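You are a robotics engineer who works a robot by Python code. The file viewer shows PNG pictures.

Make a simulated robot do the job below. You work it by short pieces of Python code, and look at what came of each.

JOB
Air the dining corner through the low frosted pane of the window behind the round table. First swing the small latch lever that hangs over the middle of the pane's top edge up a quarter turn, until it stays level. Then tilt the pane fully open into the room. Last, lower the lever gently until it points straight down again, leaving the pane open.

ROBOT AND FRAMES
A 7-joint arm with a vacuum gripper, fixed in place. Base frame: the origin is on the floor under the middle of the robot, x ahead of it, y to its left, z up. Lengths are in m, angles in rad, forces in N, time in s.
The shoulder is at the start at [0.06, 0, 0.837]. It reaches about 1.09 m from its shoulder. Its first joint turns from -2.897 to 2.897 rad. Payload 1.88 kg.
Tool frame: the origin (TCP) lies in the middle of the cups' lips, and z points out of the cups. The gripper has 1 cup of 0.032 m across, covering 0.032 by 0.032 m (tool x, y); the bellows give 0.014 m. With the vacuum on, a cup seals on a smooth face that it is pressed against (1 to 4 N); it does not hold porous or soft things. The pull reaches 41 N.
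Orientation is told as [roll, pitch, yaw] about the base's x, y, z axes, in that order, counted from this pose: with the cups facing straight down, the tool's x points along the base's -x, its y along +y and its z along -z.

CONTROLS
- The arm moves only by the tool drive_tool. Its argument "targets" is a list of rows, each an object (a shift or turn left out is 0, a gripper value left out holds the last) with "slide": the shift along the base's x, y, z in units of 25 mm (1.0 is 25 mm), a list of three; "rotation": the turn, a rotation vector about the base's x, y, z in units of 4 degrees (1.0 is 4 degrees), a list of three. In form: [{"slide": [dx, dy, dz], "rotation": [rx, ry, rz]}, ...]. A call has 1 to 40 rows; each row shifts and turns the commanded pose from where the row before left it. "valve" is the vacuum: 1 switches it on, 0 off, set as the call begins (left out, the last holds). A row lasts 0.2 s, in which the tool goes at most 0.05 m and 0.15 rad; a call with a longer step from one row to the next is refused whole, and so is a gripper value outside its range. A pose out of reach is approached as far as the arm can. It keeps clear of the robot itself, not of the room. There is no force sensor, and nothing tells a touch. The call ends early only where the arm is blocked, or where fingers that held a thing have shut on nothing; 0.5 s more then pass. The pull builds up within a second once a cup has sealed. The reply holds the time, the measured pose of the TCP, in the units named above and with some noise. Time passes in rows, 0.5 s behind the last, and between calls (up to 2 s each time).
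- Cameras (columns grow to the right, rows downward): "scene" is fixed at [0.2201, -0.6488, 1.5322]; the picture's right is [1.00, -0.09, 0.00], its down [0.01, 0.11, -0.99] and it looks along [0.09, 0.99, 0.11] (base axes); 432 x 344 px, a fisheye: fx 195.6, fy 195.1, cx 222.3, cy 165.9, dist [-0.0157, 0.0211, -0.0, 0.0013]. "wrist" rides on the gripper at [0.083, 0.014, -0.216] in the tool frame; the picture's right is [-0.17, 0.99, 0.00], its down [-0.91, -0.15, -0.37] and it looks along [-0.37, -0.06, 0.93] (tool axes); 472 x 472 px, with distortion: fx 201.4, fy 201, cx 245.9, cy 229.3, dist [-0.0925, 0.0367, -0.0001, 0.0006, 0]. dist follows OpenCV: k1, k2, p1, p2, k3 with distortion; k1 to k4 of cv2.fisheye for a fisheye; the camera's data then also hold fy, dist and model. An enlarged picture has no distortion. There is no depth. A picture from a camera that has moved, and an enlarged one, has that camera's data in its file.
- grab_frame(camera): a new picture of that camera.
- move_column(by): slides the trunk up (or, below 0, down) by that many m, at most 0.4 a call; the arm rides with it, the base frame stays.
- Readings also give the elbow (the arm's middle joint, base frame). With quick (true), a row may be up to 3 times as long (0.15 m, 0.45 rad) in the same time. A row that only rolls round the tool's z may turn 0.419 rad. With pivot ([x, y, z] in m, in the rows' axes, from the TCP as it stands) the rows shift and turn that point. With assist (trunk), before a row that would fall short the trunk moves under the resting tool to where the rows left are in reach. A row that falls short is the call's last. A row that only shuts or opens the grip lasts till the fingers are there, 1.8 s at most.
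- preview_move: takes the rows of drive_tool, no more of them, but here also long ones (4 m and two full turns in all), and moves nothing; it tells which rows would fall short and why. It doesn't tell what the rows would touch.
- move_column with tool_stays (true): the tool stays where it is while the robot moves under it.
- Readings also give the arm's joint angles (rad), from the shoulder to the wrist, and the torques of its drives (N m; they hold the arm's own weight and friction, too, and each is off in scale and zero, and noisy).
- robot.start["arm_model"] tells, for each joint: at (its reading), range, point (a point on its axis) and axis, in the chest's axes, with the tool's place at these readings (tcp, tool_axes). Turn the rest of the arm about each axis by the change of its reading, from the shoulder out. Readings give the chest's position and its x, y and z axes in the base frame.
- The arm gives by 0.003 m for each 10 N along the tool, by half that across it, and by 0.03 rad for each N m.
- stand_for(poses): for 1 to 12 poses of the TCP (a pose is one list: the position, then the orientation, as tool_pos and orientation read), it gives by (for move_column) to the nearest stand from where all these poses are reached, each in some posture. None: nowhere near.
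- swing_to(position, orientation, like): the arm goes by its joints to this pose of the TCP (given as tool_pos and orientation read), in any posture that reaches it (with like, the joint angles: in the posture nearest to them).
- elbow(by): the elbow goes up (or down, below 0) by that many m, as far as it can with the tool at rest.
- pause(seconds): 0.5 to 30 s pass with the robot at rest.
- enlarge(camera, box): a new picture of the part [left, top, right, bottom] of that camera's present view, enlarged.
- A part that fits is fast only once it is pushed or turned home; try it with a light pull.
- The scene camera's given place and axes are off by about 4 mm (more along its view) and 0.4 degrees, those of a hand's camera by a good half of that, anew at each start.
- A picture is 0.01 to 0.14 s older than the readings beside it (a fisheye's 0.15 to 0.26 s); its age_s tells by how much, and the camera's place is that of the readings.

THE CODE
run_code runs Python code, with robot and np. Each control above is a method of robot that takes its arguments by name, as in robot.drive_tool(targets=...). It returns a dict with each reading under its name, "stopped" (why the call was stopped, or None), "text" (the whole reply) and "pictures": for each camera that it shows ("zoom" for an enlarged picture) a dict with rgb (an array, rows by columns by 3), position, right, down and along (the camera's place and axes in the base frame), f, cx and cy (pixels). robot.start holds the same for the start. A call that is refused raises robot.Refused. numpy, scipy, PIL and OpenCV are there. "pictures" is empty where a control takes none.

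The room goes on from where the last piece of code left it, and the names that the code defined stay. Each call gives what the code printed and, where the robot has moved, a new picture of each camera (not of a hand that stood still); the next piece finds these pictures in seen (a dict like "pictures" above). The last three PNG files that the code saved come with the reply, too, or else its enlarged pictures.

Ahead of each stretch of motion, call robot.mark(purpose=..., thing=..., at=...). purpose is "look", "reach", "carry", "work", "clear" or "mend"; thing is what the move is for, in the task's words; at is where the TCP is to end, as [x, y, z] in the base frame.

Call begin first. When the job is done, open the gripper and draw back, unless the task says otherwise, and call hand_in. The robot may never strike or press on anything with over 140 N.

Request:
begin()

```text
The code runs in /workdir/runs/start0.
time: 0.0
tool_pos: [0.3858, 0.2751, 1.0767]
orientation: [0.0, 0.0, -0.001]
joint angles: [-0.696, 0.096, -0.019, 1.187, -0.909, 2.4, -0.213]
joint torques: [0.47, -12.92, -6.94, -10.0, 0.0, -0.16, 0.03]
elbow: [0.1176, 0.0462, 1.2262]
trunk travel left (down, up): [-0.28, 0.31]
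chest position: [-0.0003, 0.0001, 0.8373]
chest axes: [[1.0, 0.0004, -0.0001], [-0.0004, 1.0, -0.0008], [0.0001, 0.0008, 1.0]]
at 0 s; pictures: scene, wrist
```

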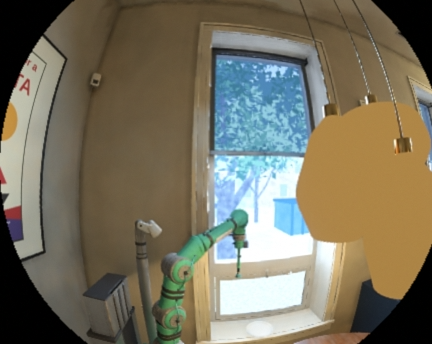

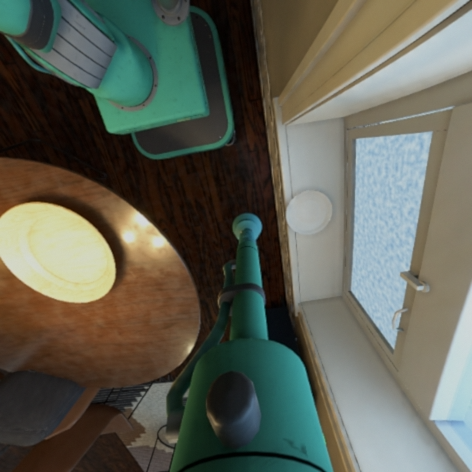

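```python
import json
from PIL import Image
print(robot.start.keys())
print(robot.start['arm_model'])
for k,p in robot.start['pictures'].items():
    print(k,{a:(b if a!='rgb' else b.shape) for a,b in p.items()})
z1=robot.enlarge(camera='scene',box=[195,235,340,344])
z2=robot.enlarge(camera='wrist',box=[350,235,460,345])
z3=robot.enlarge(camera='wrist',box=[260,90,472,400])
print(z1['text'],z2['text'])
for z in (z1,z2,z3):
    p=z['pictures']['zoom']
    print({a:(b if a!='rgb' else b.shape) for a,b in p.items()})
```

```text
dict_keys(['stopped', 'text', 'time', 'tool_pos', 'orientation', 'joint angles', 'joint torques', 'elbow', 'trunk travel left (down, up)', 'chest position', 'chest axes', 'pictures', 'arm_model'])
{'at': [-0.69674, 0.09634, -0.01885, 1.18613, -0.90967, 2.39948, -0.21328], 'range': [[-2.86234, 2.86234], [-1.46608, 2.05949], [-0.45379, 1.65806], [0.03491, 2.56563], [-2.86234, 2.86234], [-2.86234, 2.86234], [-3.00197, 3.00197]], 'point': [[0.0599, -0.0005, -0.1724], [0.0599, -0.0007, 0.0006], [0.0745, 0.0114, 0.198], [0.1165, 0.0464, 0.3926], [0.1968, 0.1135, 0.4674], [0.3869, 0.2726, 0.5462], [0.3869, 0.2726, 0.4762]], 'axis': [[0.0001, 0.0008, -1.0], [-0.6417, 0.7669, 0.0005], [-0.6417, 0.7669, 0.0005], [-0.6417, 0.7669, 0.0005], [0.731, 0.6114, 0.3031], [0.1831, 0.8467, -0.4995], [0.0001, 0.0008, -1.0]], 'slides': [False, False, False, False, False, False, False], 'tcp': [0.3869, 0.2728, 0.2402], 'tool_axes': [[-1.0, -0.0004, -0.0001], [-0.0004, 1.0, 0.0008], [0.0001, 0.0008, -1.0]]}
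scene {'position': array([ 0.2201, -0.6488,  1.5322]), 'right': array([ 0.996 , -0.0891,  0.    ]), 'down': array([ 0.0099,  0.1106, -0.9938]), 'along': array([0.0885, 0.9899, 0.111 ]), 'f': 195.6, 'cx': 222.3, 'cy': 165.9, 'fy': 195.1, 'dist': array([-0.0157,  0.0211, -0.    ,  0.0013]), 'model': 'fisheye', 'age_s': 0.237, 'rgb': (344, 432, 3)}
wrist {'position': array([0.3028, 0.2874, 1.2928]), 'right': array([ 1.660e-01,  9.861e-01, -1.000e-04]), 'down': array([ 0.9141, -0.1538,  0.3751]), 'along': array([ 0.37  , -0.0623, -0.927 ]), 'f': 201.4, 'cx': 245.9, 'cy': 229.3, 'fy': 201.0, 'dist': array([-0.0925,  0.0367, -0.0001,  0.0006,  0.    ]), 'model': 'radial', 'age_s': 0.113, 'rgb': (472, 472, 3)}
1.80 times; it has an f, cx and cy of its own 3.92 times; it has an f, cx and cy of its own
{'position': array([ 0.2201, -0.6488,  1.5322]), 'right': array([ 0.996 , -0.0891,  0.    ]), 'down': array([ 0.0099,  0.1106, -0.9938]), 'along': array([0.0885, 0.9899, 0.111 ]), 'f': 352.0, 'cx': 69.8, 'cy': -124.4, 'age_s': 0.237, 'rgb': (432, 432, 3)}
{'position': array([0.3028, 0.2874, 1.2928]), 'right': array([ 1.660e-01,  9.861e-01, -1.000e-04]), 'down': array([ 0.9141, -0.1538,  0.3751]), 'along': array([ 0.37  , -0.0623, -0.927 ]), 'f': 789.6, 'cx': -417.5, 'cy': -16.4, 'age_s': 0.113, 'rgb': (472, 472, 3)}
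{'position': array([0.3028, 0.2874, 1.2928]), 'right': array([ 1.660e-01,  9.861e-01, -1.000e-04]), 'down': array([ 0.9141, -0.1538,  0.3751]), 'along': array([ 0.37  , -0.0623, -0.927 ]), 'f': 289.0, 'cx': 97.2, 'cy': 211.4, 'age_s': 0.113, 'rgb': (472, 472, 3)}
at 0 s; pictures: 002_zoom.png, 003_zoom.png, 004_zoom.png
```

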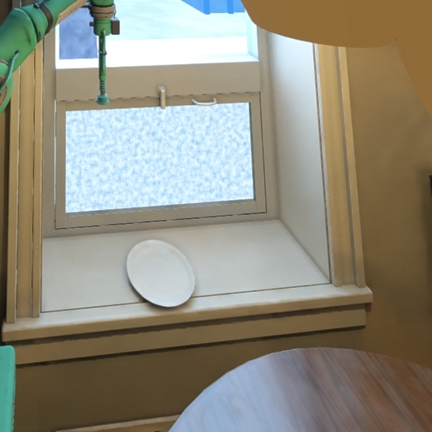

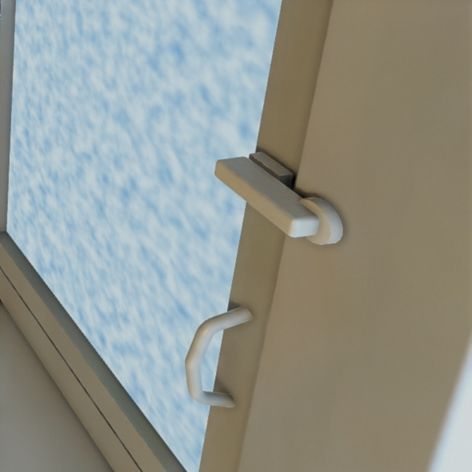

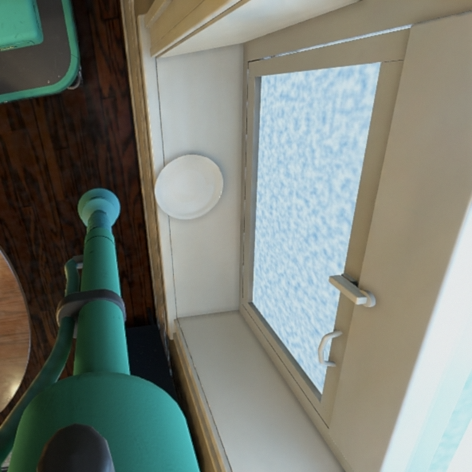

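```python
z4=robot.enlarge(camera='scene',box=[254,258,294,290])
z5=robot.enlarge(camera='wrist',box=[385,255,445,315])
z6=robot.enlarge(camera='scene',box=[210,255,315,325])
for z in (z4,z5,z6):
    p=z['pictures']['zoom']
    print(z['text'],{a:(b if a!='rgb' else b.shape) for a,b in p.items()})
```

```text
8.04 times; it has an f, cx and cy of its own {'position': array([ 0.2201, -0.6488,  1.5322]), 'right': array([ 0.996 , -0.0891,  0.    ]), 'down': array([ 0.0099,  0.1106, -0.9938]), 'along': array([0.0885, 0.9899, 0.111 ]), 'f': 1573.2, 'cx': -278.9, 'cy': -807.6, 'age_s': 0.237, 'rgb': (432, 432, 3)}
7.10 times; it has an f, cx and cy of its own {'position': array([0.3028, 0.2874, 1.2928]), 'right': array([ 1.660e-01,  9.861e-01, -1.000e-04]), 'down': array([ 0.9141, -0.1538,  0.3751]), 'along': array([ 0.37  , -0.0623, -0.927 ]), 'f': 1429.3, 'cx': -1025.5, 'cy': -182.6, 'age_s': 0.113, 'rgb': (472, 472, 3)}
2.87 times; it has an f, cx and cy of its own {'position': array([ 0.2201, -0.6488,  1.5322]), 'right': array([ 0.996 , -0.0891,  0.    ]), 'down': array([ 0.0099,  0.1106, -0.9938]), 'along': array([0.0885, 0.9899, 0.111 ]), 'f': 560.9, 'cx': 46.1, 'cy': -254.3, 'age_s': 0.237, 'rgb': (432, 432, 3)}
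at 0 s; pictures: 005_zoom.png, 006_zoom.png, 007_zoom.png
```

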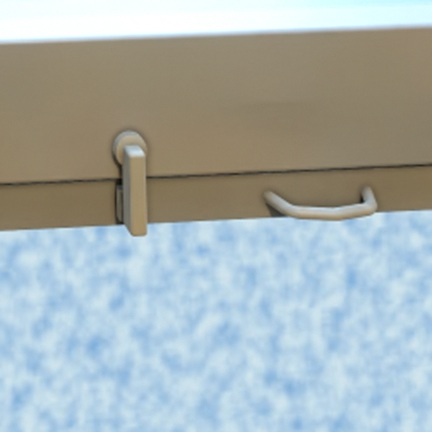

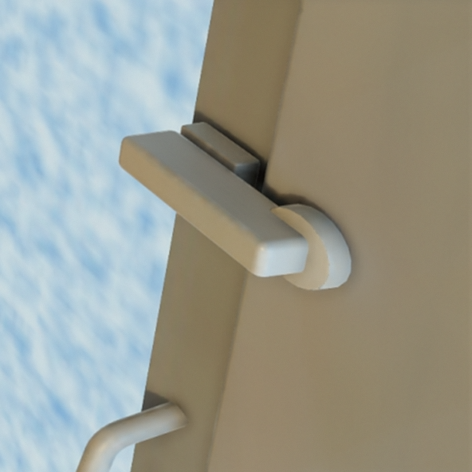

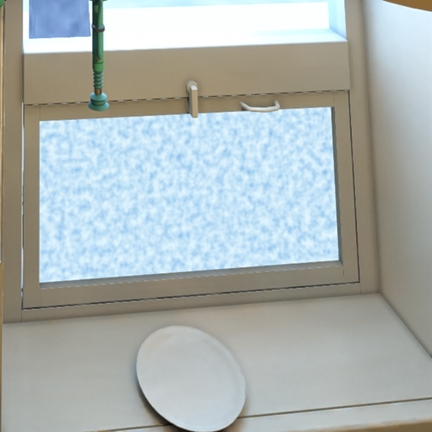

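```python
import cv2
np.set_printoptions(precision=4,suppress=True)
def P(z): return z['pictures']['zoom'] if 'pictures' in z else z
def ray(p,u,v):
    p=P(p)
    K=np.array([[p['f'],0,p['cx']],[0,p.get('fy',p['f']),p['cy']],[0,0,1.]])
    pt=np.array([[[u,v]]],float)
    if p.get('model')=='fisheye': x,y=cv2.fisheye.undistortPoints(pt,K,np.array(p['dist']))[0,0]
    elif 'dist' in p: x,y=cv2.undistortPointsIter(pt,K,np.array(p['dist']),None,None,(3,100,1e-9))[0,0]
    else: x,y=(u-p['cx'])/p['f'],(v-p['cy'])/p['f']
    d=x*np.array(p['right'])+y*np.array(p['down'])+np.array(p['along'])
    return np.array(p['position']),d/np.linalg.norm(d)
def tri(*obs):
    A=np.zeros((3,3));b=np.zeros(3);rs=[ray(*o) for o in obs]
    for o,d in rs:
        M=np.eye(3)-np.outer(d,d);A+=M;b+=M@o
    X=np.linalg.solve(A,b)
    return X,np.array([np.linalg.norm(np.cross(X-o,d)) for o,d in rs])
def proj(p,X):
    p=P(p);X=np.atleast_2d(np.array(X,float))-p['position']
    c=np.stack([X@p['right'],X@p['down'],X@p['along']],1)
    K=np.array([[p['f'],0,p['cx']],[0,p.get('fy',p['f']),p['cy']],[0,0,1.]])
    if p.get('model')=='fisheye': return cv2.fisheye.projectPoints(c[None],np.zeros(3),np.zeros(3),K,np.array(p['dist']))[0].reshape(-1,2)
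    return cv2.projectPoints(c,np.zeros(3),np.zeros(3),K,np.array(p.get('dist',np.zeros(5))))[0].reshape(-1,2)
def onplane(p,u,v,ax,val):
    o,d=ray(p,u,v);return o+d*(val-o[ax])/d[ax]
for n,a,b in [('glass TL',(z6,39,121),(z3,381,62)),('glass BL',(z6,39,282),(z3,261,76)),('glass BR',(z6,337,260),(z3,252,301)),('glass TR',(z6,331,107),(z3,321,394)),
 ('lever bot L front',(z4,132,235),(z5,123,139)),('lever bot R front',(z4,147,234),(z5,119,163)),('lever top L front',(z4,131,156),(z5,261,247)),('lever top R front',(z4,145,155),(z5,254,275)),
 ('handle L foot',(z4,269,196),(z2,246,315)),('handle R foot',(z4,367,191),(z2,230,401)),('plate',(z1,161,274),(z3,189,187)),('sash TL',(z6,24,105),(z3,409,29)),('sash BL',(z6,23,309),(z3,249,62)),('sill back R',(z6,381,293),(z3,239,311)),('sill front R',(z1,331,284),(z3,177,318))]:
    print(n,*tri(a,b))
```

```text
glass TL [0.3256 0.689  0.8362] [0.0018 0.0018]
glass BL [0.3265 0.694  0.5046] [0.0019 0.0019]
glass BR [1.008  0.6861 0.5145] [0.0055 0.0055]
glass TR [1.0084 0.6836 0.8391] [0.001 0.001]
lever bot L front [0.6656 0.646  0.8541] [0.0049 0.0049]
lever bot R front [0.6777 0.647  0.8533] [0.0042 0.0042]
lever top L front [0.6662 0.6463 0.9132] [0.0049 0.0049]
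lever top R front [0.6773 0.6454 0.9137] [0.0047 0.0047]
handle L foot [0.7891 0.671  0.8666] [0.0055 0.0055]
handle R foot [0.8716 0.6706 0.8672] [0.0054 0.0054]
plate [0.605  0.5197 0.4481] [0.0022 0.0022]
sash TL [0.2912 0.683  0.8742] [0.0016 0.0016]
sash BL [0.2904 0.6844 0.4614] [0.001 0.001]
sill back R [1.1006 0.6723 0.4522] [0.0072 0.0072]
sill front R [1.0998 0.4497 0.4493] [0.0061 0.0061]
at 0 s; pictures: none, as the robot has not moved
```

```python
S=robot.start['pictures']['scene'];W=robot.start['pictures']['wrist']
z7=robot.enlarge(camera='scene',box=[222,255,254,287])
print(proj(z7,robot.start['tool_pos']))
for zt in (0.72,0.75,0.78):
    pts=np.array([onplane(W,u,v,2,zt) for u,v in [(0,157),(60,167),(120,197),(170,241),(196,290),(200,320),(193,350),(170,372),(130,385),(90,388)]])
    A=np.c_[2*pts[:,:2],np.ones(len(pts))];s=np.linalg.lstsq(A,(pts[:,:2]**2).sum(1),rcond=None)[0]
    R=np.sqrt(s[2]+s[0]**2+s[1]**2)
    q=np.array([onplane(z1,u,v,2,zt) for u,v in [(170,430),(220,378),(300,348),(380,355),(430,372)]])
    print(zt,s[:2],R,np.linalg.norm(pts[:,:2]-s[:2],axis=1)-R,np.linalg.norm(q[:,:2]-s[:2],axis=1)-R)
Image.fromarray(S['rgb']).resize((1296,1032),Image.BICUBIC).save('s.png')
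Image.fromarray(P(z7)['rgb']).save('z7.png')
Image.fromarray(P(z4)['rgb'][110:260,70:220]).resize((900,900),Image.BICUBIC).save('z4b.png')
```

```text
[[216.3151 255.5929]]
0.72 [ 0.7233 -0.4974] 0.5331657783108069 [-0.0013  0.0009 -0.002   0.0035 -0.0003 -0.0023  0.0033 -0.0002 -0.0066
  0.0049] [0.0298 0.0327 0.0328 0.0267 0.0179]
0.75 [ 0.7012 -0.4563] 0.5052415929942499 [-0.0012  0.0009 -0.0019  0.0033 -0.0003 -0.0022  0.0032 -0.0002 -0.0063
  0.0046] [-0.0045 -0.0056 -0.0068 -0.0102 -0.0163]
0.78 [ 0.6792 -0.4152] 0.47731740767769104 [-0.0011  0.0008 -0.0018  0.0031 -0.0003 -0.0021  0.003  -0.0002 -0.0059
  0.0044] [-0.0378 -0.0436 -0.0465 -0.0466 -0.0493]
at 0 s; pictures: s.png, z7.png, z4b.png
```

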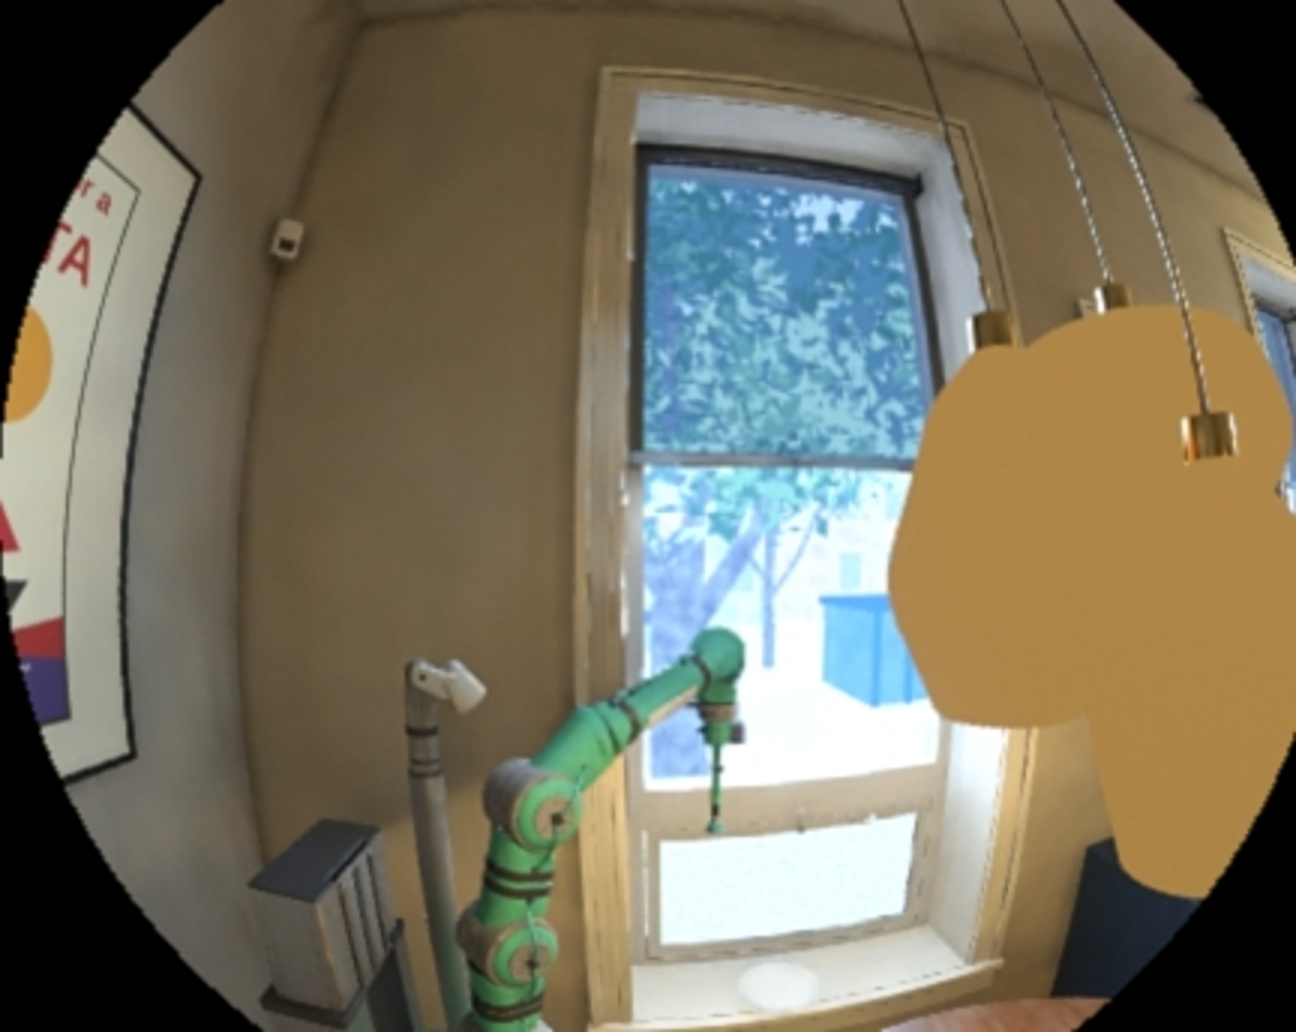

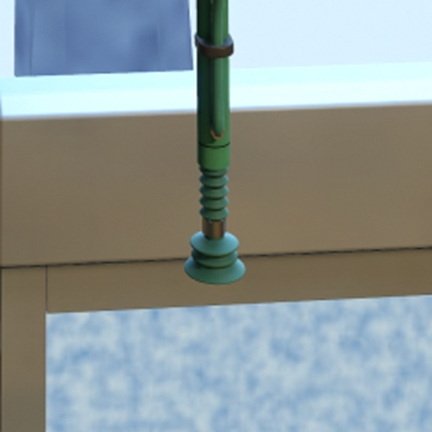

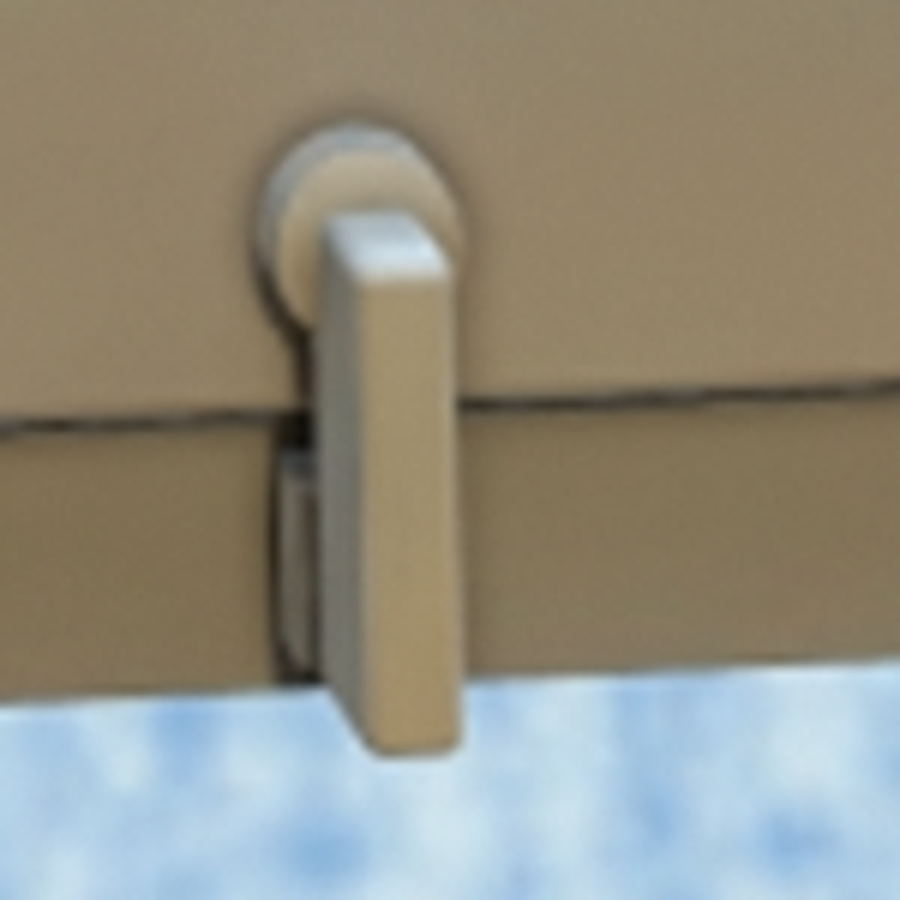

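```python
from scipy.spatial.transform import Rotation as Rot
o,d1=ray(z7,215,270.5); d0=np.array(robot.start['tool_pos'])-o; d0/=np.linalg.norm(d0)
Rc=Rot.from_rotvec(np.cross(d1,d0)); print(np.degrees(Rc.as_rotvec()))
def fixs(z):
    p=dict(P(z))
    for k in('right','down','along'): p[k]=Rc.apply(p[k])
    return p
for n,a,b in [('glass TL',(z6,39,121),(z3,381,62)),('glass BL',(z6,39,282),(z3,261,76)),('glass BR',(z6,337,260),(z3,252,301)),('glass TR',(z6,331,107),(z3,321,394)),
 ('lever bot L front',(z4,131,235),(z5,123,139)),('lever bot R front',(z4,147,234),(z5,119,163)),('lever top L front',(z4,129.5,156),(z5,261,247)),('lever top R front',(z4,145,155),(z5,254,275)),
 ('lever top L back',(z4,124,146),(z5,307,241)),
 ('handle L foot',(z4,269,196),(z2,246,315)),('handle R foot',(z4,367,191),(z2,230,401)),('plate',(z1,161,274),(z3,189,187)),('sash TL',(z6,24,105),(z3,409,29)),('sash BL',(z6,23,309),(z3,249,62)),('sill back R',(z6,381,293),(z3,239,311)),('sill front R',(z1,331,284),(z3,177,318))]:
    print(n,*tri((fixs(a[0]),)+a[1:],b))
R0=np.diag([-1.,1,-1])
def RofO(o): return Rot.from_euler('xyz',o).as_matrix()@R0
def OofR(R): return Rot.from_matrix(R@R0.T).as_euler('xyz')
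def rows_from(p,R,poses):
    rows=[]
    for q,Q in poses:
        rows.append({'slide':((np.array(q)-p)/0.025).tolist(),'rotation':(np.degrees(Rot.from_matrix(Q@R.T).as_rotvec())/4).tolist()})
        p,R=np.array(q),Q
    return rows
def interp(p,R,q,Q,n,smooth=True):
    rv=Rot.from_matrix(Q@R.T).as_rotvec();out=[]
    for i in range(1,n+1):
        s=i/n
        if smooth: s=0.5*s+0.5*(3*s*s-2*s**3)
        out.append((np.array(p)+(np.array(q)-p)*s,Rot.from_rotvec(rv*s).as_matrix()@R))
    return out
p0=np.array(robot.start['tool_pos']);Rs=RofO(robot.start['orientation'])
r=robot.preview_move(targets=rows_from(p0,Rs,interp(p0,Rs,[0.65,0.58,0.87],RofO([np.pi/2,0,0]),16)))
print(r)
print(robot.stand_for(poses=[[0.64,0.66,0.86,1.57,0,0],[0.73,0.66,0.89,1.57,0,0],[0.6,0.69,0.79,1.57,0,0],[0.6,0.52,0.75,2.1,0,0],[0.72,0.66,0.93,1.2,0,0]]))
```

```text
[ 0.3672 -0.0864 -0.0417]
glass TL [0.3252 0.6713 0.8563] [0.0012 0.0012]
glass BL [0.3267 0.6823 0.5272] [0.001 0.001]
glass BR [1.0011 0.6811 0.5288] [0.0009 0.0009]
glass TR [1.005  0.6813 0.8472] [0.004 0.004]
lever bot L front [0.6605 0.6388 0.866 ] [0.0011 0.0011]
lever bot R front [0.6734 0.6407 0.8645] [0.0001 0.0001]
lever top L front [0.661  0.6393 0.924 ] [0.001 0.001]
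lever top R front [0.6735 0.64   0.9234] [0.0005 0.0005]
lever top L back [0.6611 0.6531 0.9247] [0.0005 0.0005]
handle L foot [0.7853 0.6668 0.8758] [0.0009 0.0009]
handle R foot [0.8683 0.6676 0.8755] [0.0006 0.0006]
plate [0.6014 0.5152 0.4656] [0.0004 0.0004]
sash TL [0.2918 0.6643 0.8939] [0.0014 0.0014]
sash BL [0.2914 0.6734 0.4843] [0.0003 0.0003]
sill back R [1.0933 0.668  0.4666] [0.0024 0.0024]
sill front R [1.0938 0.4484 0.4616] [0.0019 0.0019]
{'stopped': None, 'text': 'every row is in reach', 'every row is in reach': '', 'pictures': {}}
{'stopped': None, 'text': 'by: None', 'by': None, 'pictures': {}}
at 0 s; pictures: scene, wrist
```

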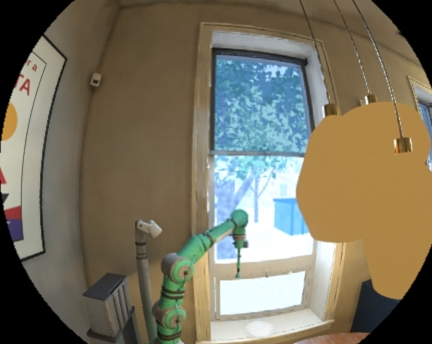

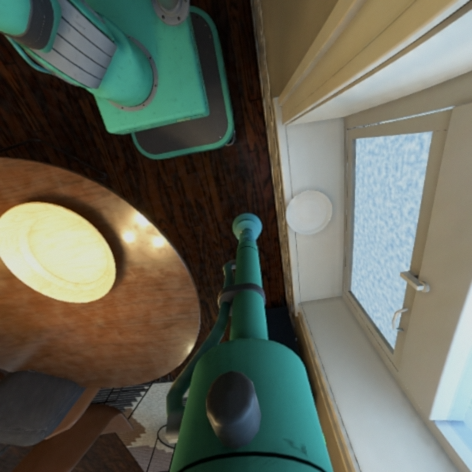

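```python
from scipy.optimize import least_squares
AM=robot.start['arm_model'];q0=np.array(AM['at']);lim=np.array(AM['range'])
def fk(q,h=0.8373):
    R=np.eye(3);t=np.zeros(3);pts=[]
    for i in range(7):
        a=np.array(AM['axis'][i]);p=np.array(AM['point'][i])
        pts.append(R@p+t)
        Ri=Rot.from_rotvec(a/np.linalg.norm(a)*(q[i]-q0[i])).as_matrix()
        t=t+R@(p-Ri@p);R=R@Ri
    C=np.array(robot.start['chest axes']).T;c=np.array([-0.0003,0.0001,h])
    return C@(R@np.array(AM['tcp'])+t)+c,C@R@np.array(AM['tool_axes']).T,np.array(pts)@C.T+c
print(fk(q0))
def ik(p,R,qs,h=0.8373,w=0.002):
    def f(q):
        a,B,_=fk(q,h);return np.r_[a-p,0.3*Rot.from_matrix(B@R.T).as_rotvec(),w*(q-qs)]
    s=least_squares(f,np.clip(qs,lim[:,0]+1e-3,lim[:,1]-1e-3),bounds=(lim[:,0],lim[:,1]))
    return s.x,np.linalg.norm(s.fun[:6])
q=q0.copy()
for p,R in interp(p0,Rs,[0.65,0.58,0.87],RofO([np.pi/2,0,0]),8):
    q,e=ik(p,R,q);print(q,round(e,4),fk(q)[2][5])
for ps in [[0.64,0.66,0.87,1.57,0,0],[0.73,0.66,0.89,1.57,0,0],[0.6,0.69,0.81,1.57,0,0],[0.6,0.57,0.79,1.92,0,0],[0.6,0.52,0.77,2.1,0,0],[0.6,0.46,0.73,2.3,0,0],[0.72,0.66,0.93,1.2,0,0]]:
    q,e=ik(np.array(ps[:3]),RofO(ps[3:]),q)
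    print(ps,robot.stand_for(poses=[ps])['text'],q,round(e,4))
```

```text
(array([0.3865, 0.2732, 1.0772]), array([[-1.    , -0.0008, -0.    ],
       [-0.0008,  1.    ,  0.    ],
       [ 0.    ,  0.    , -1.    ]]), array([[ 0.0596, -0.0005,  0.6649],
       [ 0.0596, -0.0006,  0.8379],
       [ 0.0742,  0.0117,  1.0353],
       [ 0.1162,  0.0469,  1.2299],
       [ 0.1965,  0.1141,  1.3046],
       [ 0.3865,  0.2733,  1.3832],
       [ 0.3865,  0.2732,  1.3132]]))
[-0.6425  0.0728  0.0346  1.2102 -0.6507  2.169  -0.0911] 0.0 [0.408  0.2605 1.3627]
[-0.5661  0.0468  0.1072  1.2584 -0.3365  1.8879 -0.0177] 0.0 [0.4395 0.2411 1.3253]
[-0.4901  0.0368  0.1971  1.3162  0.0099  1.6034 -0.0373] 0.0 [0.4771 0.2224 1.2673]
[-0.4324  0.0647  0.3012  1.3525  0.3855  1.3731 -0.1803] 0.0 [0.5179 0.2112 1.1898]
[-0.4034  0.1454  0.4108  1.3328  0.7664  1.2575 -0.4339] 0.0 [0.5587 0.2126 1.0996]
[-0.4015  0.281   0.4993  1.2483  1.0841  1.2706 -0.7116] 0.0 [0.5964 0.2275 1.008 ]
[-0.4165  0.4496  0.5423  1.1235  1.2935  1.3538 -0.921 ] 0.0 [0.6279 0.2511 0.9276]
[-0.435   0.6028  0.5457  1.0021  1.4093  1.4334 -1.0362] 0.0 [0.6501 0.274  0.87  ]
[0.64, 0.66, 0.87, 1.57, 0, 0] by: 0.0 [-0.5481  0.712   0.4765  0.9005  1.5018  1.2964 -0.9505] 0.0
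[0.73, 0.66, 0.89, 1.57, 0, 0] by: None [-0.4862  1.1026  0.1717  0.5492  1.3392  1.2968 -0.6458] 0.0001
[0.6, 0.69, 0.81, 1.57, 0, 0] by: 0.0 [-0.6181  0.7409  0.5079  0.9698  1.6181  1.2832 -1.1054] 0.0
[0.6, 0.57, 0.79, 1.92, 0, 0] by: 0.0 [-0.4822  0.7503  0.7656  0.9331  1.553   1.8894 -1.5743] 0.0
[0.6, 0.52, 0.77, 2.1, 0, 0] by: -0.1 [-0.4427  0.8538  0.8622  0.7924  1.4509  2.1947 -1.7684] 0.0
[0.6, 0.46, 0.73, 2.3, 0, 0] by: -0.1 [-0.4058  1.0512  0.9789  0.4863  1.2985  2.5392 -1.9691] 0.0
[0.72, 0.66, 0.93, 1.2, 0, 0] by: None [-0.5167  1.2709 -0.1412  0.2949  0.7022  1.3624 -0.0361] 0.0011
at 0 s; pictures: scene, wrist
```

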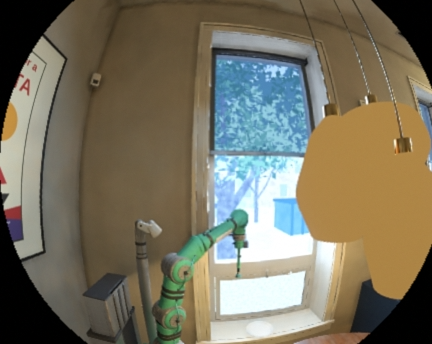

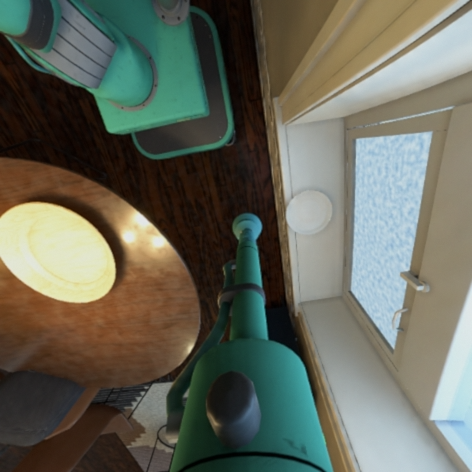

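```python
for yaw in (0,-0.09,-0.17):
    Rl=RofO([np.pi/2,0,yaw])
    ps=interp(p0,Rs,[0.69,0.59,0.875],Rl,16)+[([0.697,0.652,0.875],Rl),([0.66,0.652,0.868],Rl),([0.625,0.652,0.893],Rl)]
    print(yaw,robot.preview_move(targets=rows_from(p0,Rs,ps))['text'])
    ps=interp(p0,Rs,[0.69,0.59,0.875],Rl,16)+[([0.64,0.652,0.875],Rl),([0.715,0.652,0.895],Rl)]
    print(yaw,robot.preview_move(targets=rows_from(p0,Rs,ps))['text'])
zc=robot.enlarge(camera='wrist',box=[216,199,276,259]);print(proj(zc,p0),P(zc)['f'])
```

```text
0 every row is in reach
0 every row is in reach
-0.09 every row is in reach
-0.09 every row is in reach
-0.17 every row is in reach
-0.17 every row is in reach
[[246.5387 215.9218]] 1573.3
at 0 s; pictures: scene, wrist, 026_zoom.png
```

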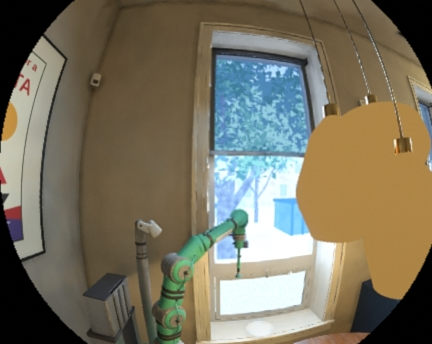

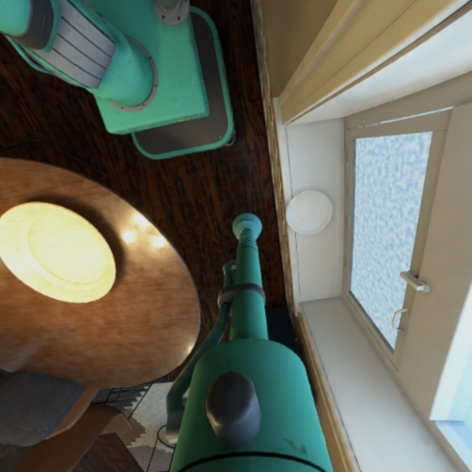

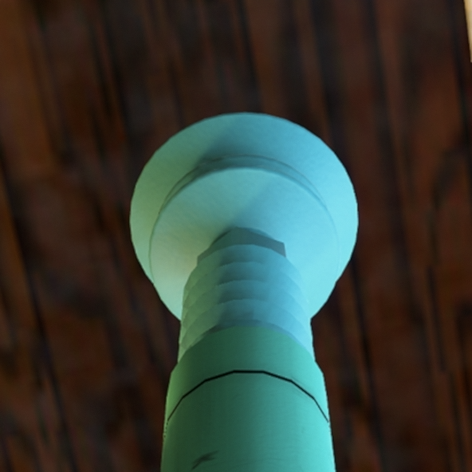

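```python
Rl=RofO([np.pi/2,0,-0.06])
cur=[p0.copy(),Rs.copy()]
log=[]
def go(poses,**kw):
    r=robot.drive_tool(targets=rows_from(cur[0],cur[1],poses),**kw)
    cur[0],cur[1]=np.array(poses[-1][0],float),poses[-1][1]
    log.append(r);print(r['text']);print('stopped',r['stopped'],'cmd',cur[0],OofR(cur[1]))
    return r
tgt=[0.692,0.595,0.878]
robot.mark(purpose='reach',thing='latch lever',at=tgt)
r=go(interp(cur[0],cur[1],tgt,Rl,18))
w1=robot.grab_frame(camera='wrist')['pictures']['wrist']
def zoomat(cam,X,half):
    p=robot.grab_frame(camera=cam)['pictures'][cam];u,v=proj(p,X)[0]
    return P(robot.enlarge(camera=cam,box=[int(u-half),int(v-half),int(u-half)+2*half,int(v-half)+2*half]))
a1=zoomat('wrist',[0.667,0.645,0.895],40)
b1=zoomat('scene',[0.675,0.63,0.895],16)
```

```text
time: 4.9
tool_pos: [0.6945, 0.5922, 0.8778]
orientation: [1.567, 0.002, -0.063]
joint angles: [-0.436, 0.688, 0.489, 0.897, 1.447, 1.342, -0.937]
joint torques: [0.77, -27.84, -11.75, -10.45, 0.85, 0.32, 0.02]
elbow: [0.3555, 0.1359, 1.0295]
joints allow a turn about the tool's z of: [4.014, -2.269]
trunk travel left (down, up): [-0.28, 0.31]
chest position: [0.0002, 0.0006, 0.8371]
chest axes: [[1.0, 0.0, -0.0009], [0.0, 1.0, -0.001], [0.0009, 0.001, 1.0]]
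stopped None cmd [0.692 0.595 0.878] [ 1.5708  0.     -0.06  ]
at 5 s; pictures: scene, wrist, 031_zoom.png, 033_zoom.png
```

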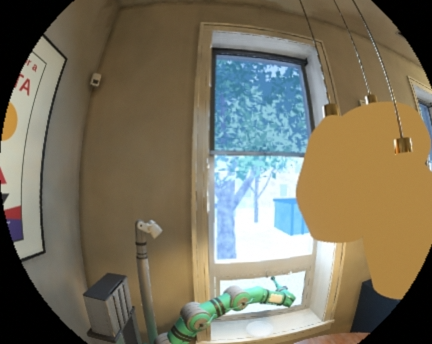

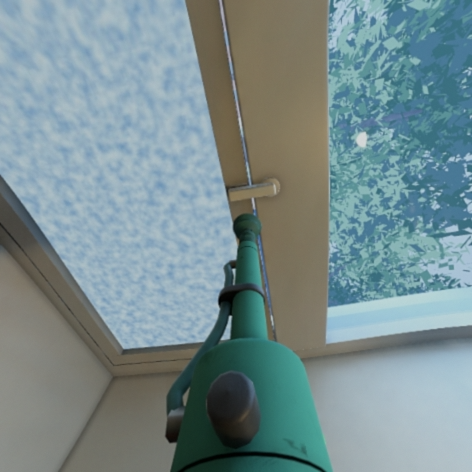

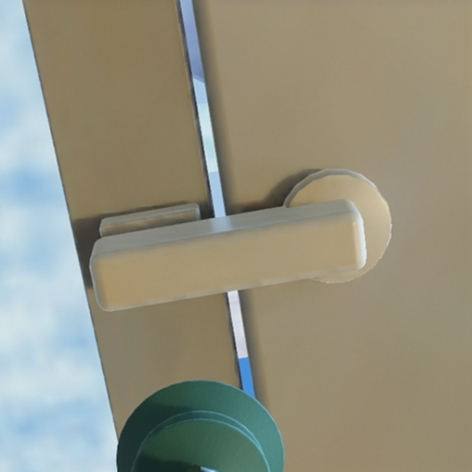

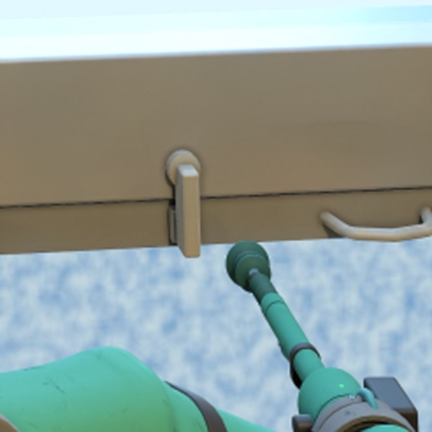

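```python
print(a1['position'],proj(a1,r['tool_pos']),proj(fixs(b1),r['tool_pos']))
for n,s,w,a in [('botL',(z4,131,235),(z5,123,139),(a1,92,257)),('botR',(z4,147,234),(z5,119,163),(a1,103,311)),('topL',(z4,129.5,156),(z5,261,247),(a1,357,212)),('topR',(z4,145,155),(z5,254,275),(a1,362,268)),('topLback',(z4,124,146),(z5,307,241),(a1,350,199)),('botLback',(z4,124,224),(z5,172,131),(a1,96,239)),
  ('keeperTL',(z4,117,189),(z5,240,163),(a1,199,211)),('glassBR',(z6,337,260),(z3,252,301),(w1,123,349))]:
    print(n,*tri(w,a),*tri((fixs(s[0]),)+s[1:],w,a))
for y in (0.64,0.645,0.655,0.66,0.665): print(y,'rose',onplane(a1,339,229,1,y),'gap',onplane(a1,207,150,1,y),'glass edge',onplane(a1,58,150,1,y))
```

```text
[0.5991 0.3816 0.8935] [[188.111  456.5226]] [[251.2019 269.9469]]
botL [0.6649 0.6432 0.8614] [0.0007 0.0007] [0.6635 0.643  0.8621] [0.0023 0.0015 0.0013]
botR [0.6773 0.6441 0.8606] [0.0003 0.0003] [0.6762 0.644  0.8614] [0.0019 0.0006 0.0014]
topL [0.6644 0.6422 0.9219] [0.0001 0.0001] [0.6632 0.6419 0.922 ] [0.0018 0.0009 0.001 ]
topR [0.677  0.6426 0.9213] [0.0005 0.0005] [0.6758 0.6424 0.9216] [0.0017 0.0002 0.0015]
topLback [0.6645 0.6562 0.922 ] [0. 0.] [0.6635 0.6562 0.9223] [0.0016 0.0006 0.001 ]
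botLback [0.6649 0.6604 0.861 ] [0.0005 0.0005] [0.6636 0.6603 0.8616] [0.002  0.0012 0.0012]
keeperTL [0.6624 0.6638 0.8861] [0.0005 0.0005] [0.6606 0.6636 0.8866] [0.0028 0.0007 0.0021]
glassBR [1.0298 0.6966 0.4993] [0.0004 0.0004] [1.0003 0.6782 0.5288] [0.0014 0.003  0.0041]
0.64 rose [0.6669 0.64   0.9172] gap [0.6447 0.64   0.8909] glass edge [0.6392 0.64   0.8591]
0.645 rose [0.6682 0.645  0.9176] gap [0.6456 0.645  0.8909] glass edge [0.6399 0.645  0.8584]
0.655 rose [0.6708 0.655  0.9185] gap [0.6474 0.655  0.8908] glass edge [0.6415 0.655  0.8571]
0.66 rose [0.6721 0.66   0.919 ] gap [0.6483 0.66   0.8907] glass edge [0.6423 0.66   0.8564]
0.665 rose [0.6734 0.665  0.9194] gap [0.6491 0.665  0.8907] glass edge [0.643  0.665  0.8557]
at 5 s; pictures: none, as the robot has not moved
```

```python
piv=np.array([0.6708,0.653,0.918])
def cup_at(phi,L=0.045,off=0.022,y=0.653):
    f=np.radians(phi);u=np.array([-np.sin(f),0,-np.cos(f)]);n=np.array([np.cos(f),0,-np.sin(f)])
    c=piv+L*u+off*n;c[1]=y;return c
t=cup_at(0,off=0.027)
robot.mark(purpose='reach',thing='latch lever',at=t.tolist())
r=go([([0.695,0.612,0.876],Rl),([0.6975,0.631,0.874],Rl),([t[0],0.645,t[2]],Rl),(t,Rl)])
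a2=zoomat('wrist',[0.675,0.645,0.89],45)
b2=zoomat('scene',[0.675,0.63,0.895],16)
```

```text
time: 6.2
tool_pos: [0.6996, 0.653, 0.8722]
orientation: [1.567, 0.001, -0.06]
joint angles: [-0.508, 0.829, 0.405, 0.768, 1.485, 1.244, -0.843]
joint torques: [0.65, -29.2, -12.21, -11.05, 0.94, 0.13, -0.05]
elbow: [0.3667, 0.1685, 1.0012]
joints allow a turn about the tool's z of: [3.84, -2.443]
trunk travel left (down, up): [-0.28, 0.31]
chest position: [0.0002, 0.0007, 0.8371]
chest axes: [[1.0, 0.0, -0.001], [0.0, 1.0, -0.0011], [0.001, 0.0011, 1.0]]
stopped None cmd [0.6978 0.653  0.873 ] [ 1.5708  0.     -0.06  ]
at 6 s; pictures: scene, wrist, 037_zoom.png, 039_zoom.png
```

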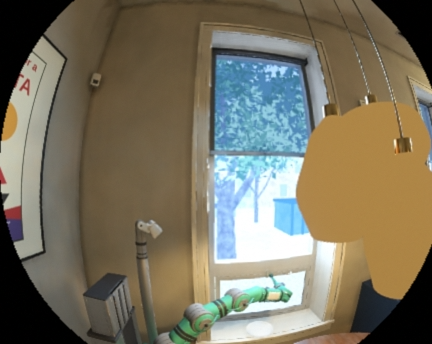

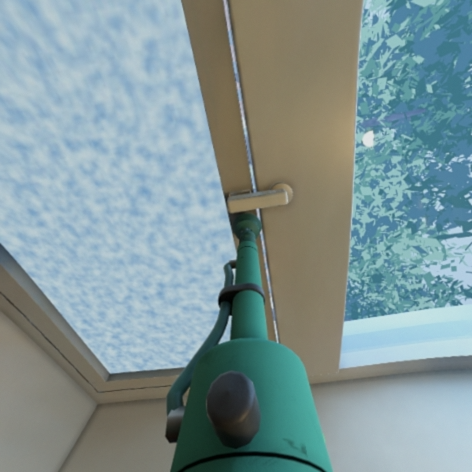

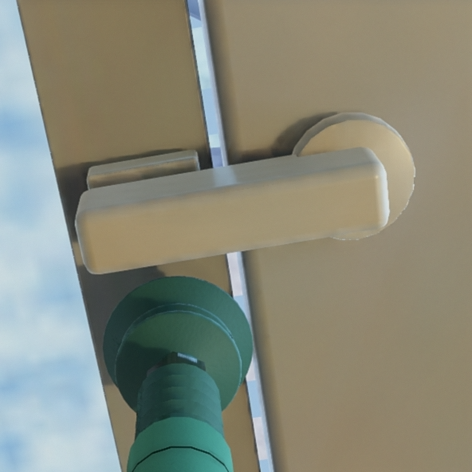

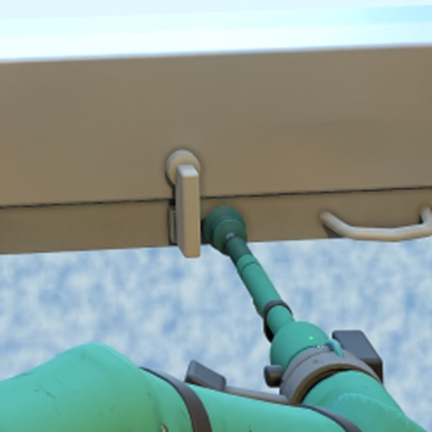

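```python
robot.mark(purpose='work',thing='latch lever',at=cup_at(90).tolist())
r=go([(cup_at(0,off=0.023),Rl),(cup_at(3),Rl),(cup_at(6),Rl)])
a3=zoomat('wrist',[0.67,0.645,0.89],45)
b3=zoomat('scene',[0.675,0.63,0.895],16)
```

```text
time: 7.1
tool_pos: [0.69, 0.6526, 0.8705]
orientation: [1.567, 0.002, -0.062]
joint angles: [-0.515, 0.789, 0.436, 0.808, 1.506, 1.246, -0.878]
joint torques: [-0.09, -28.3, -12.29, -11.13, 0.48, 0.38, 0.14]
elbow: [0.3568, 0.17, 1.0068]
joints allow a turn about the tool's z of: [3.84, -2.443]
trunk travel left (down, up): [-0.28, 0.31]
chest position: [0.0002, 0.0007, 0.8371]
chest axes: [[1.0, -0.0001, -0.0009], [0.0001, 1.0, -0.0011], [0.0009, 0.0011, 1.0]]
stopped None cmd [0.688  0.653  0.8709] [ 1.5708  0.     -0.06  ]
at 7 s; pictures: scene, wrist, 043_zoom.png, 045_zoom.png
```

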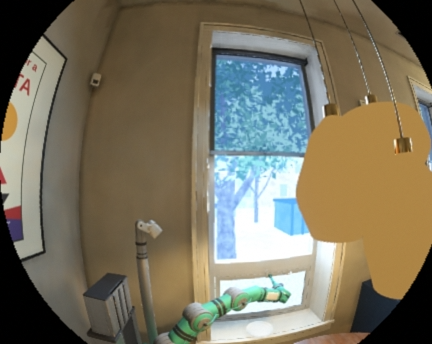

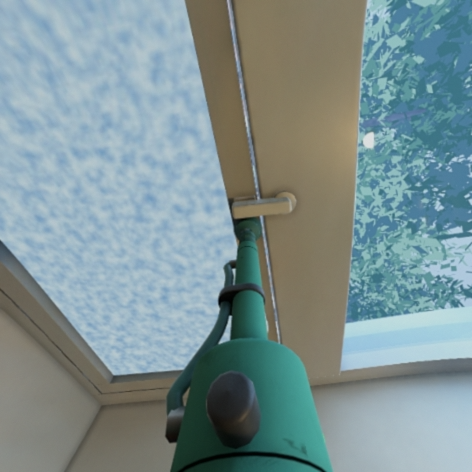

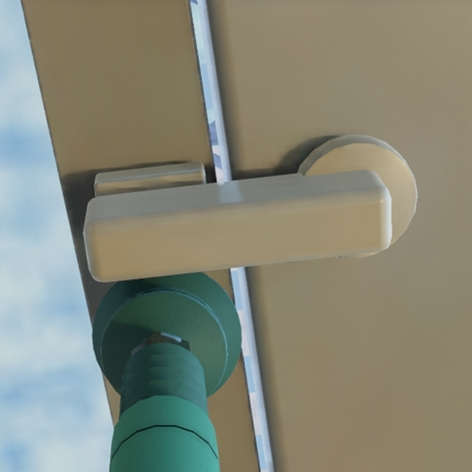

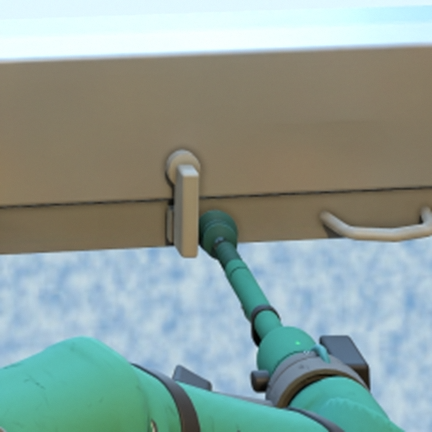

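```python
def ang(p,top,bot,y=0.6425):
    A=onplane(p,*top,1,y);B=onplane(p,*bot,1,y);d=B-A
    return np.degrees(np.arctan2(-d[0],-d[2])),A,B
print(ang(a2,(382,230),(92,274)))
print(ang(a3,(386,249),(97,282)))
```

```text
(np.float64(0.6260587778482819), array([0.6765, 0.6425, 0.9196]), array([0.6758, 0.6425, 0.8597]))
(np.float64(2.847218472774764), array([0.6759, 0.6425, 0.9202]), array([0.673 , 0.6425, 0.8602]))
at 7 s; pictures: none, as the robot has not moved
```

```python
r=go([(cup_at(8),Rl),(cup_at(10),Rl)])
a4=zoomat('wrist',[0.67,0.645,0.89],45)
b4=zoomat('scene',[0.675,0.63,0.895],16)
```

```text
time: 7.7
tool_pos: [0.6858, 0.6504, 0.869]
orientation: [1.57, 0.003, -0.064]
joint angles: [-0.517, 0.773, 0.447, 0.82, 1.513, 1.246, -0.89]
joint torques: [-1.37, -28.25, -11.98, -10.95, 0.58, 0.48, 0.02]
elbow: [0.354, 0.1686, 1.0109]
joints allow a turn about the tool's z of: [3.84, -2.443]
trunk travel left (down, up): [-0.28, 0.31]
chest position: [0.0002, 0.0007, 0.8371]
chest axes: [[1.0, 0.0, -0.001], [0.0, 1.0, -0.0011], [0.001, 0.0011, 1.0]]
stopped None cmd [0.6847 0.653  0.8699] [ 1.5708  0.     -0.06  ]
at 8 s; pictures: scene, wrist, 049_zoom.png, 051_zoom.png
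```

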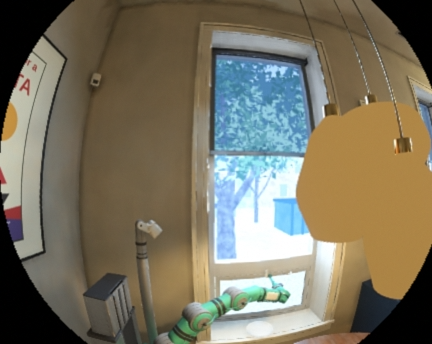

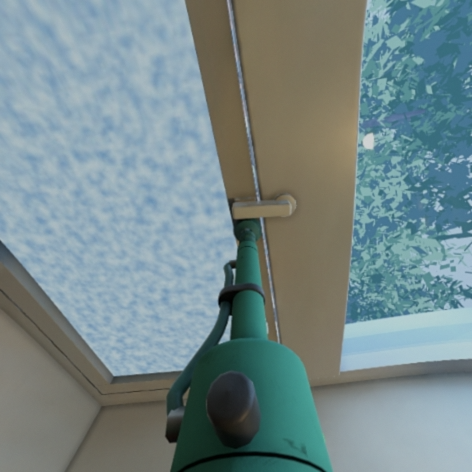

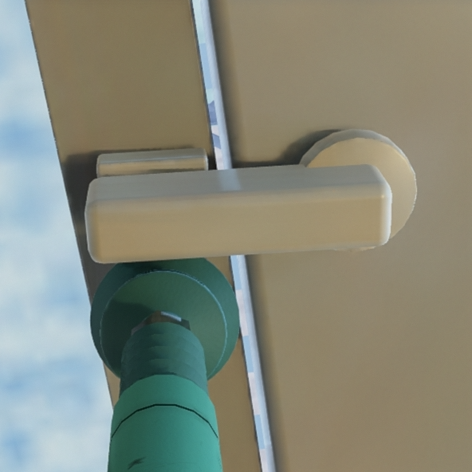

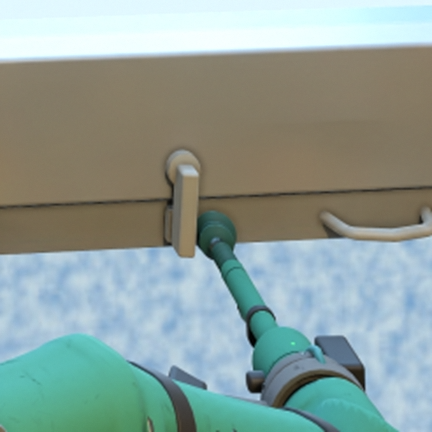

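```python
print(ang(a4,(385,245),(96,263)))
r=go([(cup_at(a),Rl) for a in (14,20,27,34,41,48,55,62,69,75,80,85,88)])
a5=zoomat('wrist',[0.65,0.645,0.905],45)
b5=zoomat('scene',[0.66,0.63,0.9],16)
```

```text
(np.float64(5.904573377481946), array([0.6758, 0.6425, 0.9199]), array([0.6695, 0.6425, 0.8596]))
time: 10.7
tool_pos: [0.6273, 0.6505, 0.8943]
orientation: [1.567, 0.003, -0.062]
joint angles: [-0.562, 0.552, 0.553, 1.009, 1.585, 1.229, -0.976]
joint torques: [0.32, -26.99, -12.57, -12.5, 1.19, 0.63, 0.14]
elbow: [0.3133, 0.1602, 1.0618]
joints allow a turn about the tool's z of: [4.014, -2.443]
trunk travel left (down, up): [-0.28, 0.31]
chest position: [0.0001, 0.0008, 0.8371]
chest axes: [[1.0, 0.0, -0.0009], [0.0, 1.0, -0.0012], [0.0009, 0.0012, 1.0]]
stopped None cmd [0.6266 0.653  0.8944] [ 1.5708  0.     -0.06  ]
at 11 s; pictures: scene, wrist, 055_zoom.png, 057_zoom.png
```

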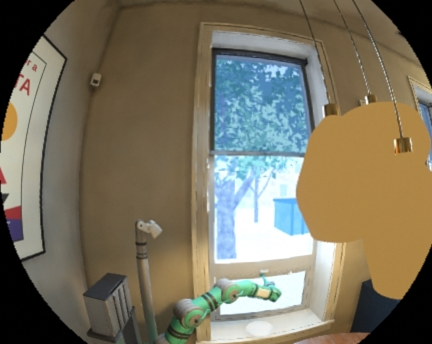

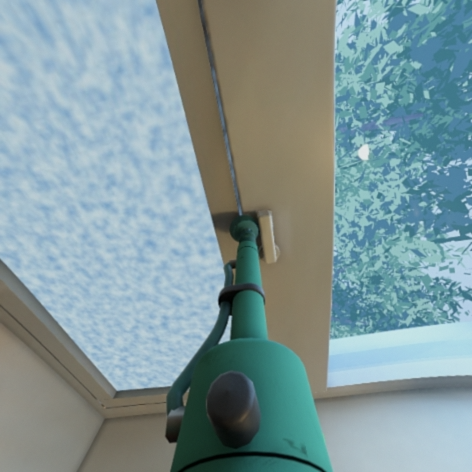

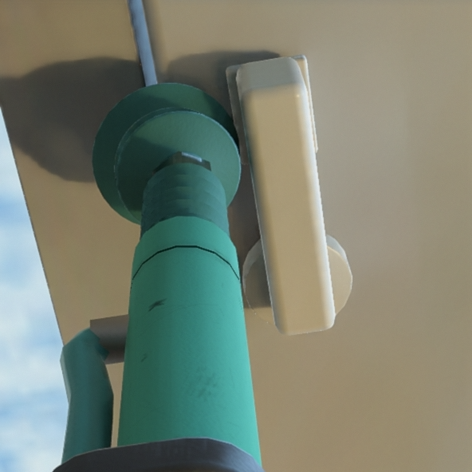

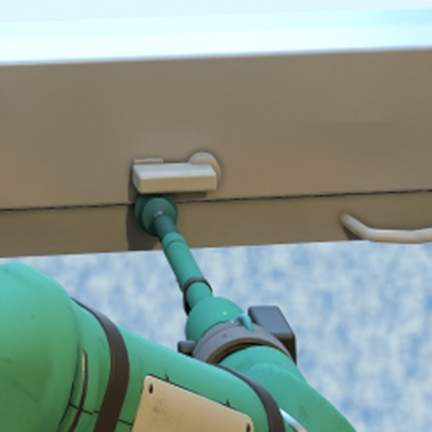

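```python
print(ang(a5,(334,322),(303,87)),ang(a5,(278,330),(244,95)))
print('gap',ang(a5,(152,84),(135,0),0.668))
print(ang(fixs(b5),(216,176),(138,179)),ang(fixs(b5),(432,190),(0,210),0.668))
c1=robot.enlarge(camera='scene',box=[208,295,248,325])
c2=robot.enlarge(camera='scene',box=[280,290,320,320])
Image.fromarray(P(z3)['rgb'][20:140,220:340]).resize((840,840),Image.BICUBIC).save('z3a.png')
Image.fromarray(P(c1)['rgb']).save('c1.png');Image.fromarray(P(c2)['rgb']).save('c2.png')
```

```text
(np.float64(89.78488145939481), array([0.6746, 0.6425, 0.9243]), array([0.6146, 0.6425, 0.9241])) (np.float64(90.51299763955318), array([0.6746, 0.6425, 0.9111]), array([0.6143, 0.6425, 0.9116]))
gap (np.float64(89.60498578528458), array([0.6183, 0.668 , 0.8908]), array([0.5976, 0.668 , 0.8907]))
(np.float64(90.3018490431795), array([0.672 , 0.6425, 0.9224]), array([0.6103, 0.6425, 0.9228])) (np.float64(89.96390541420654), array([0.8574, 0.668 , 0.8928]), array([0.5077, 0.668 , 0.8926]))
at 11 s; pictures: z3a.png, c1.png, c2.png
```

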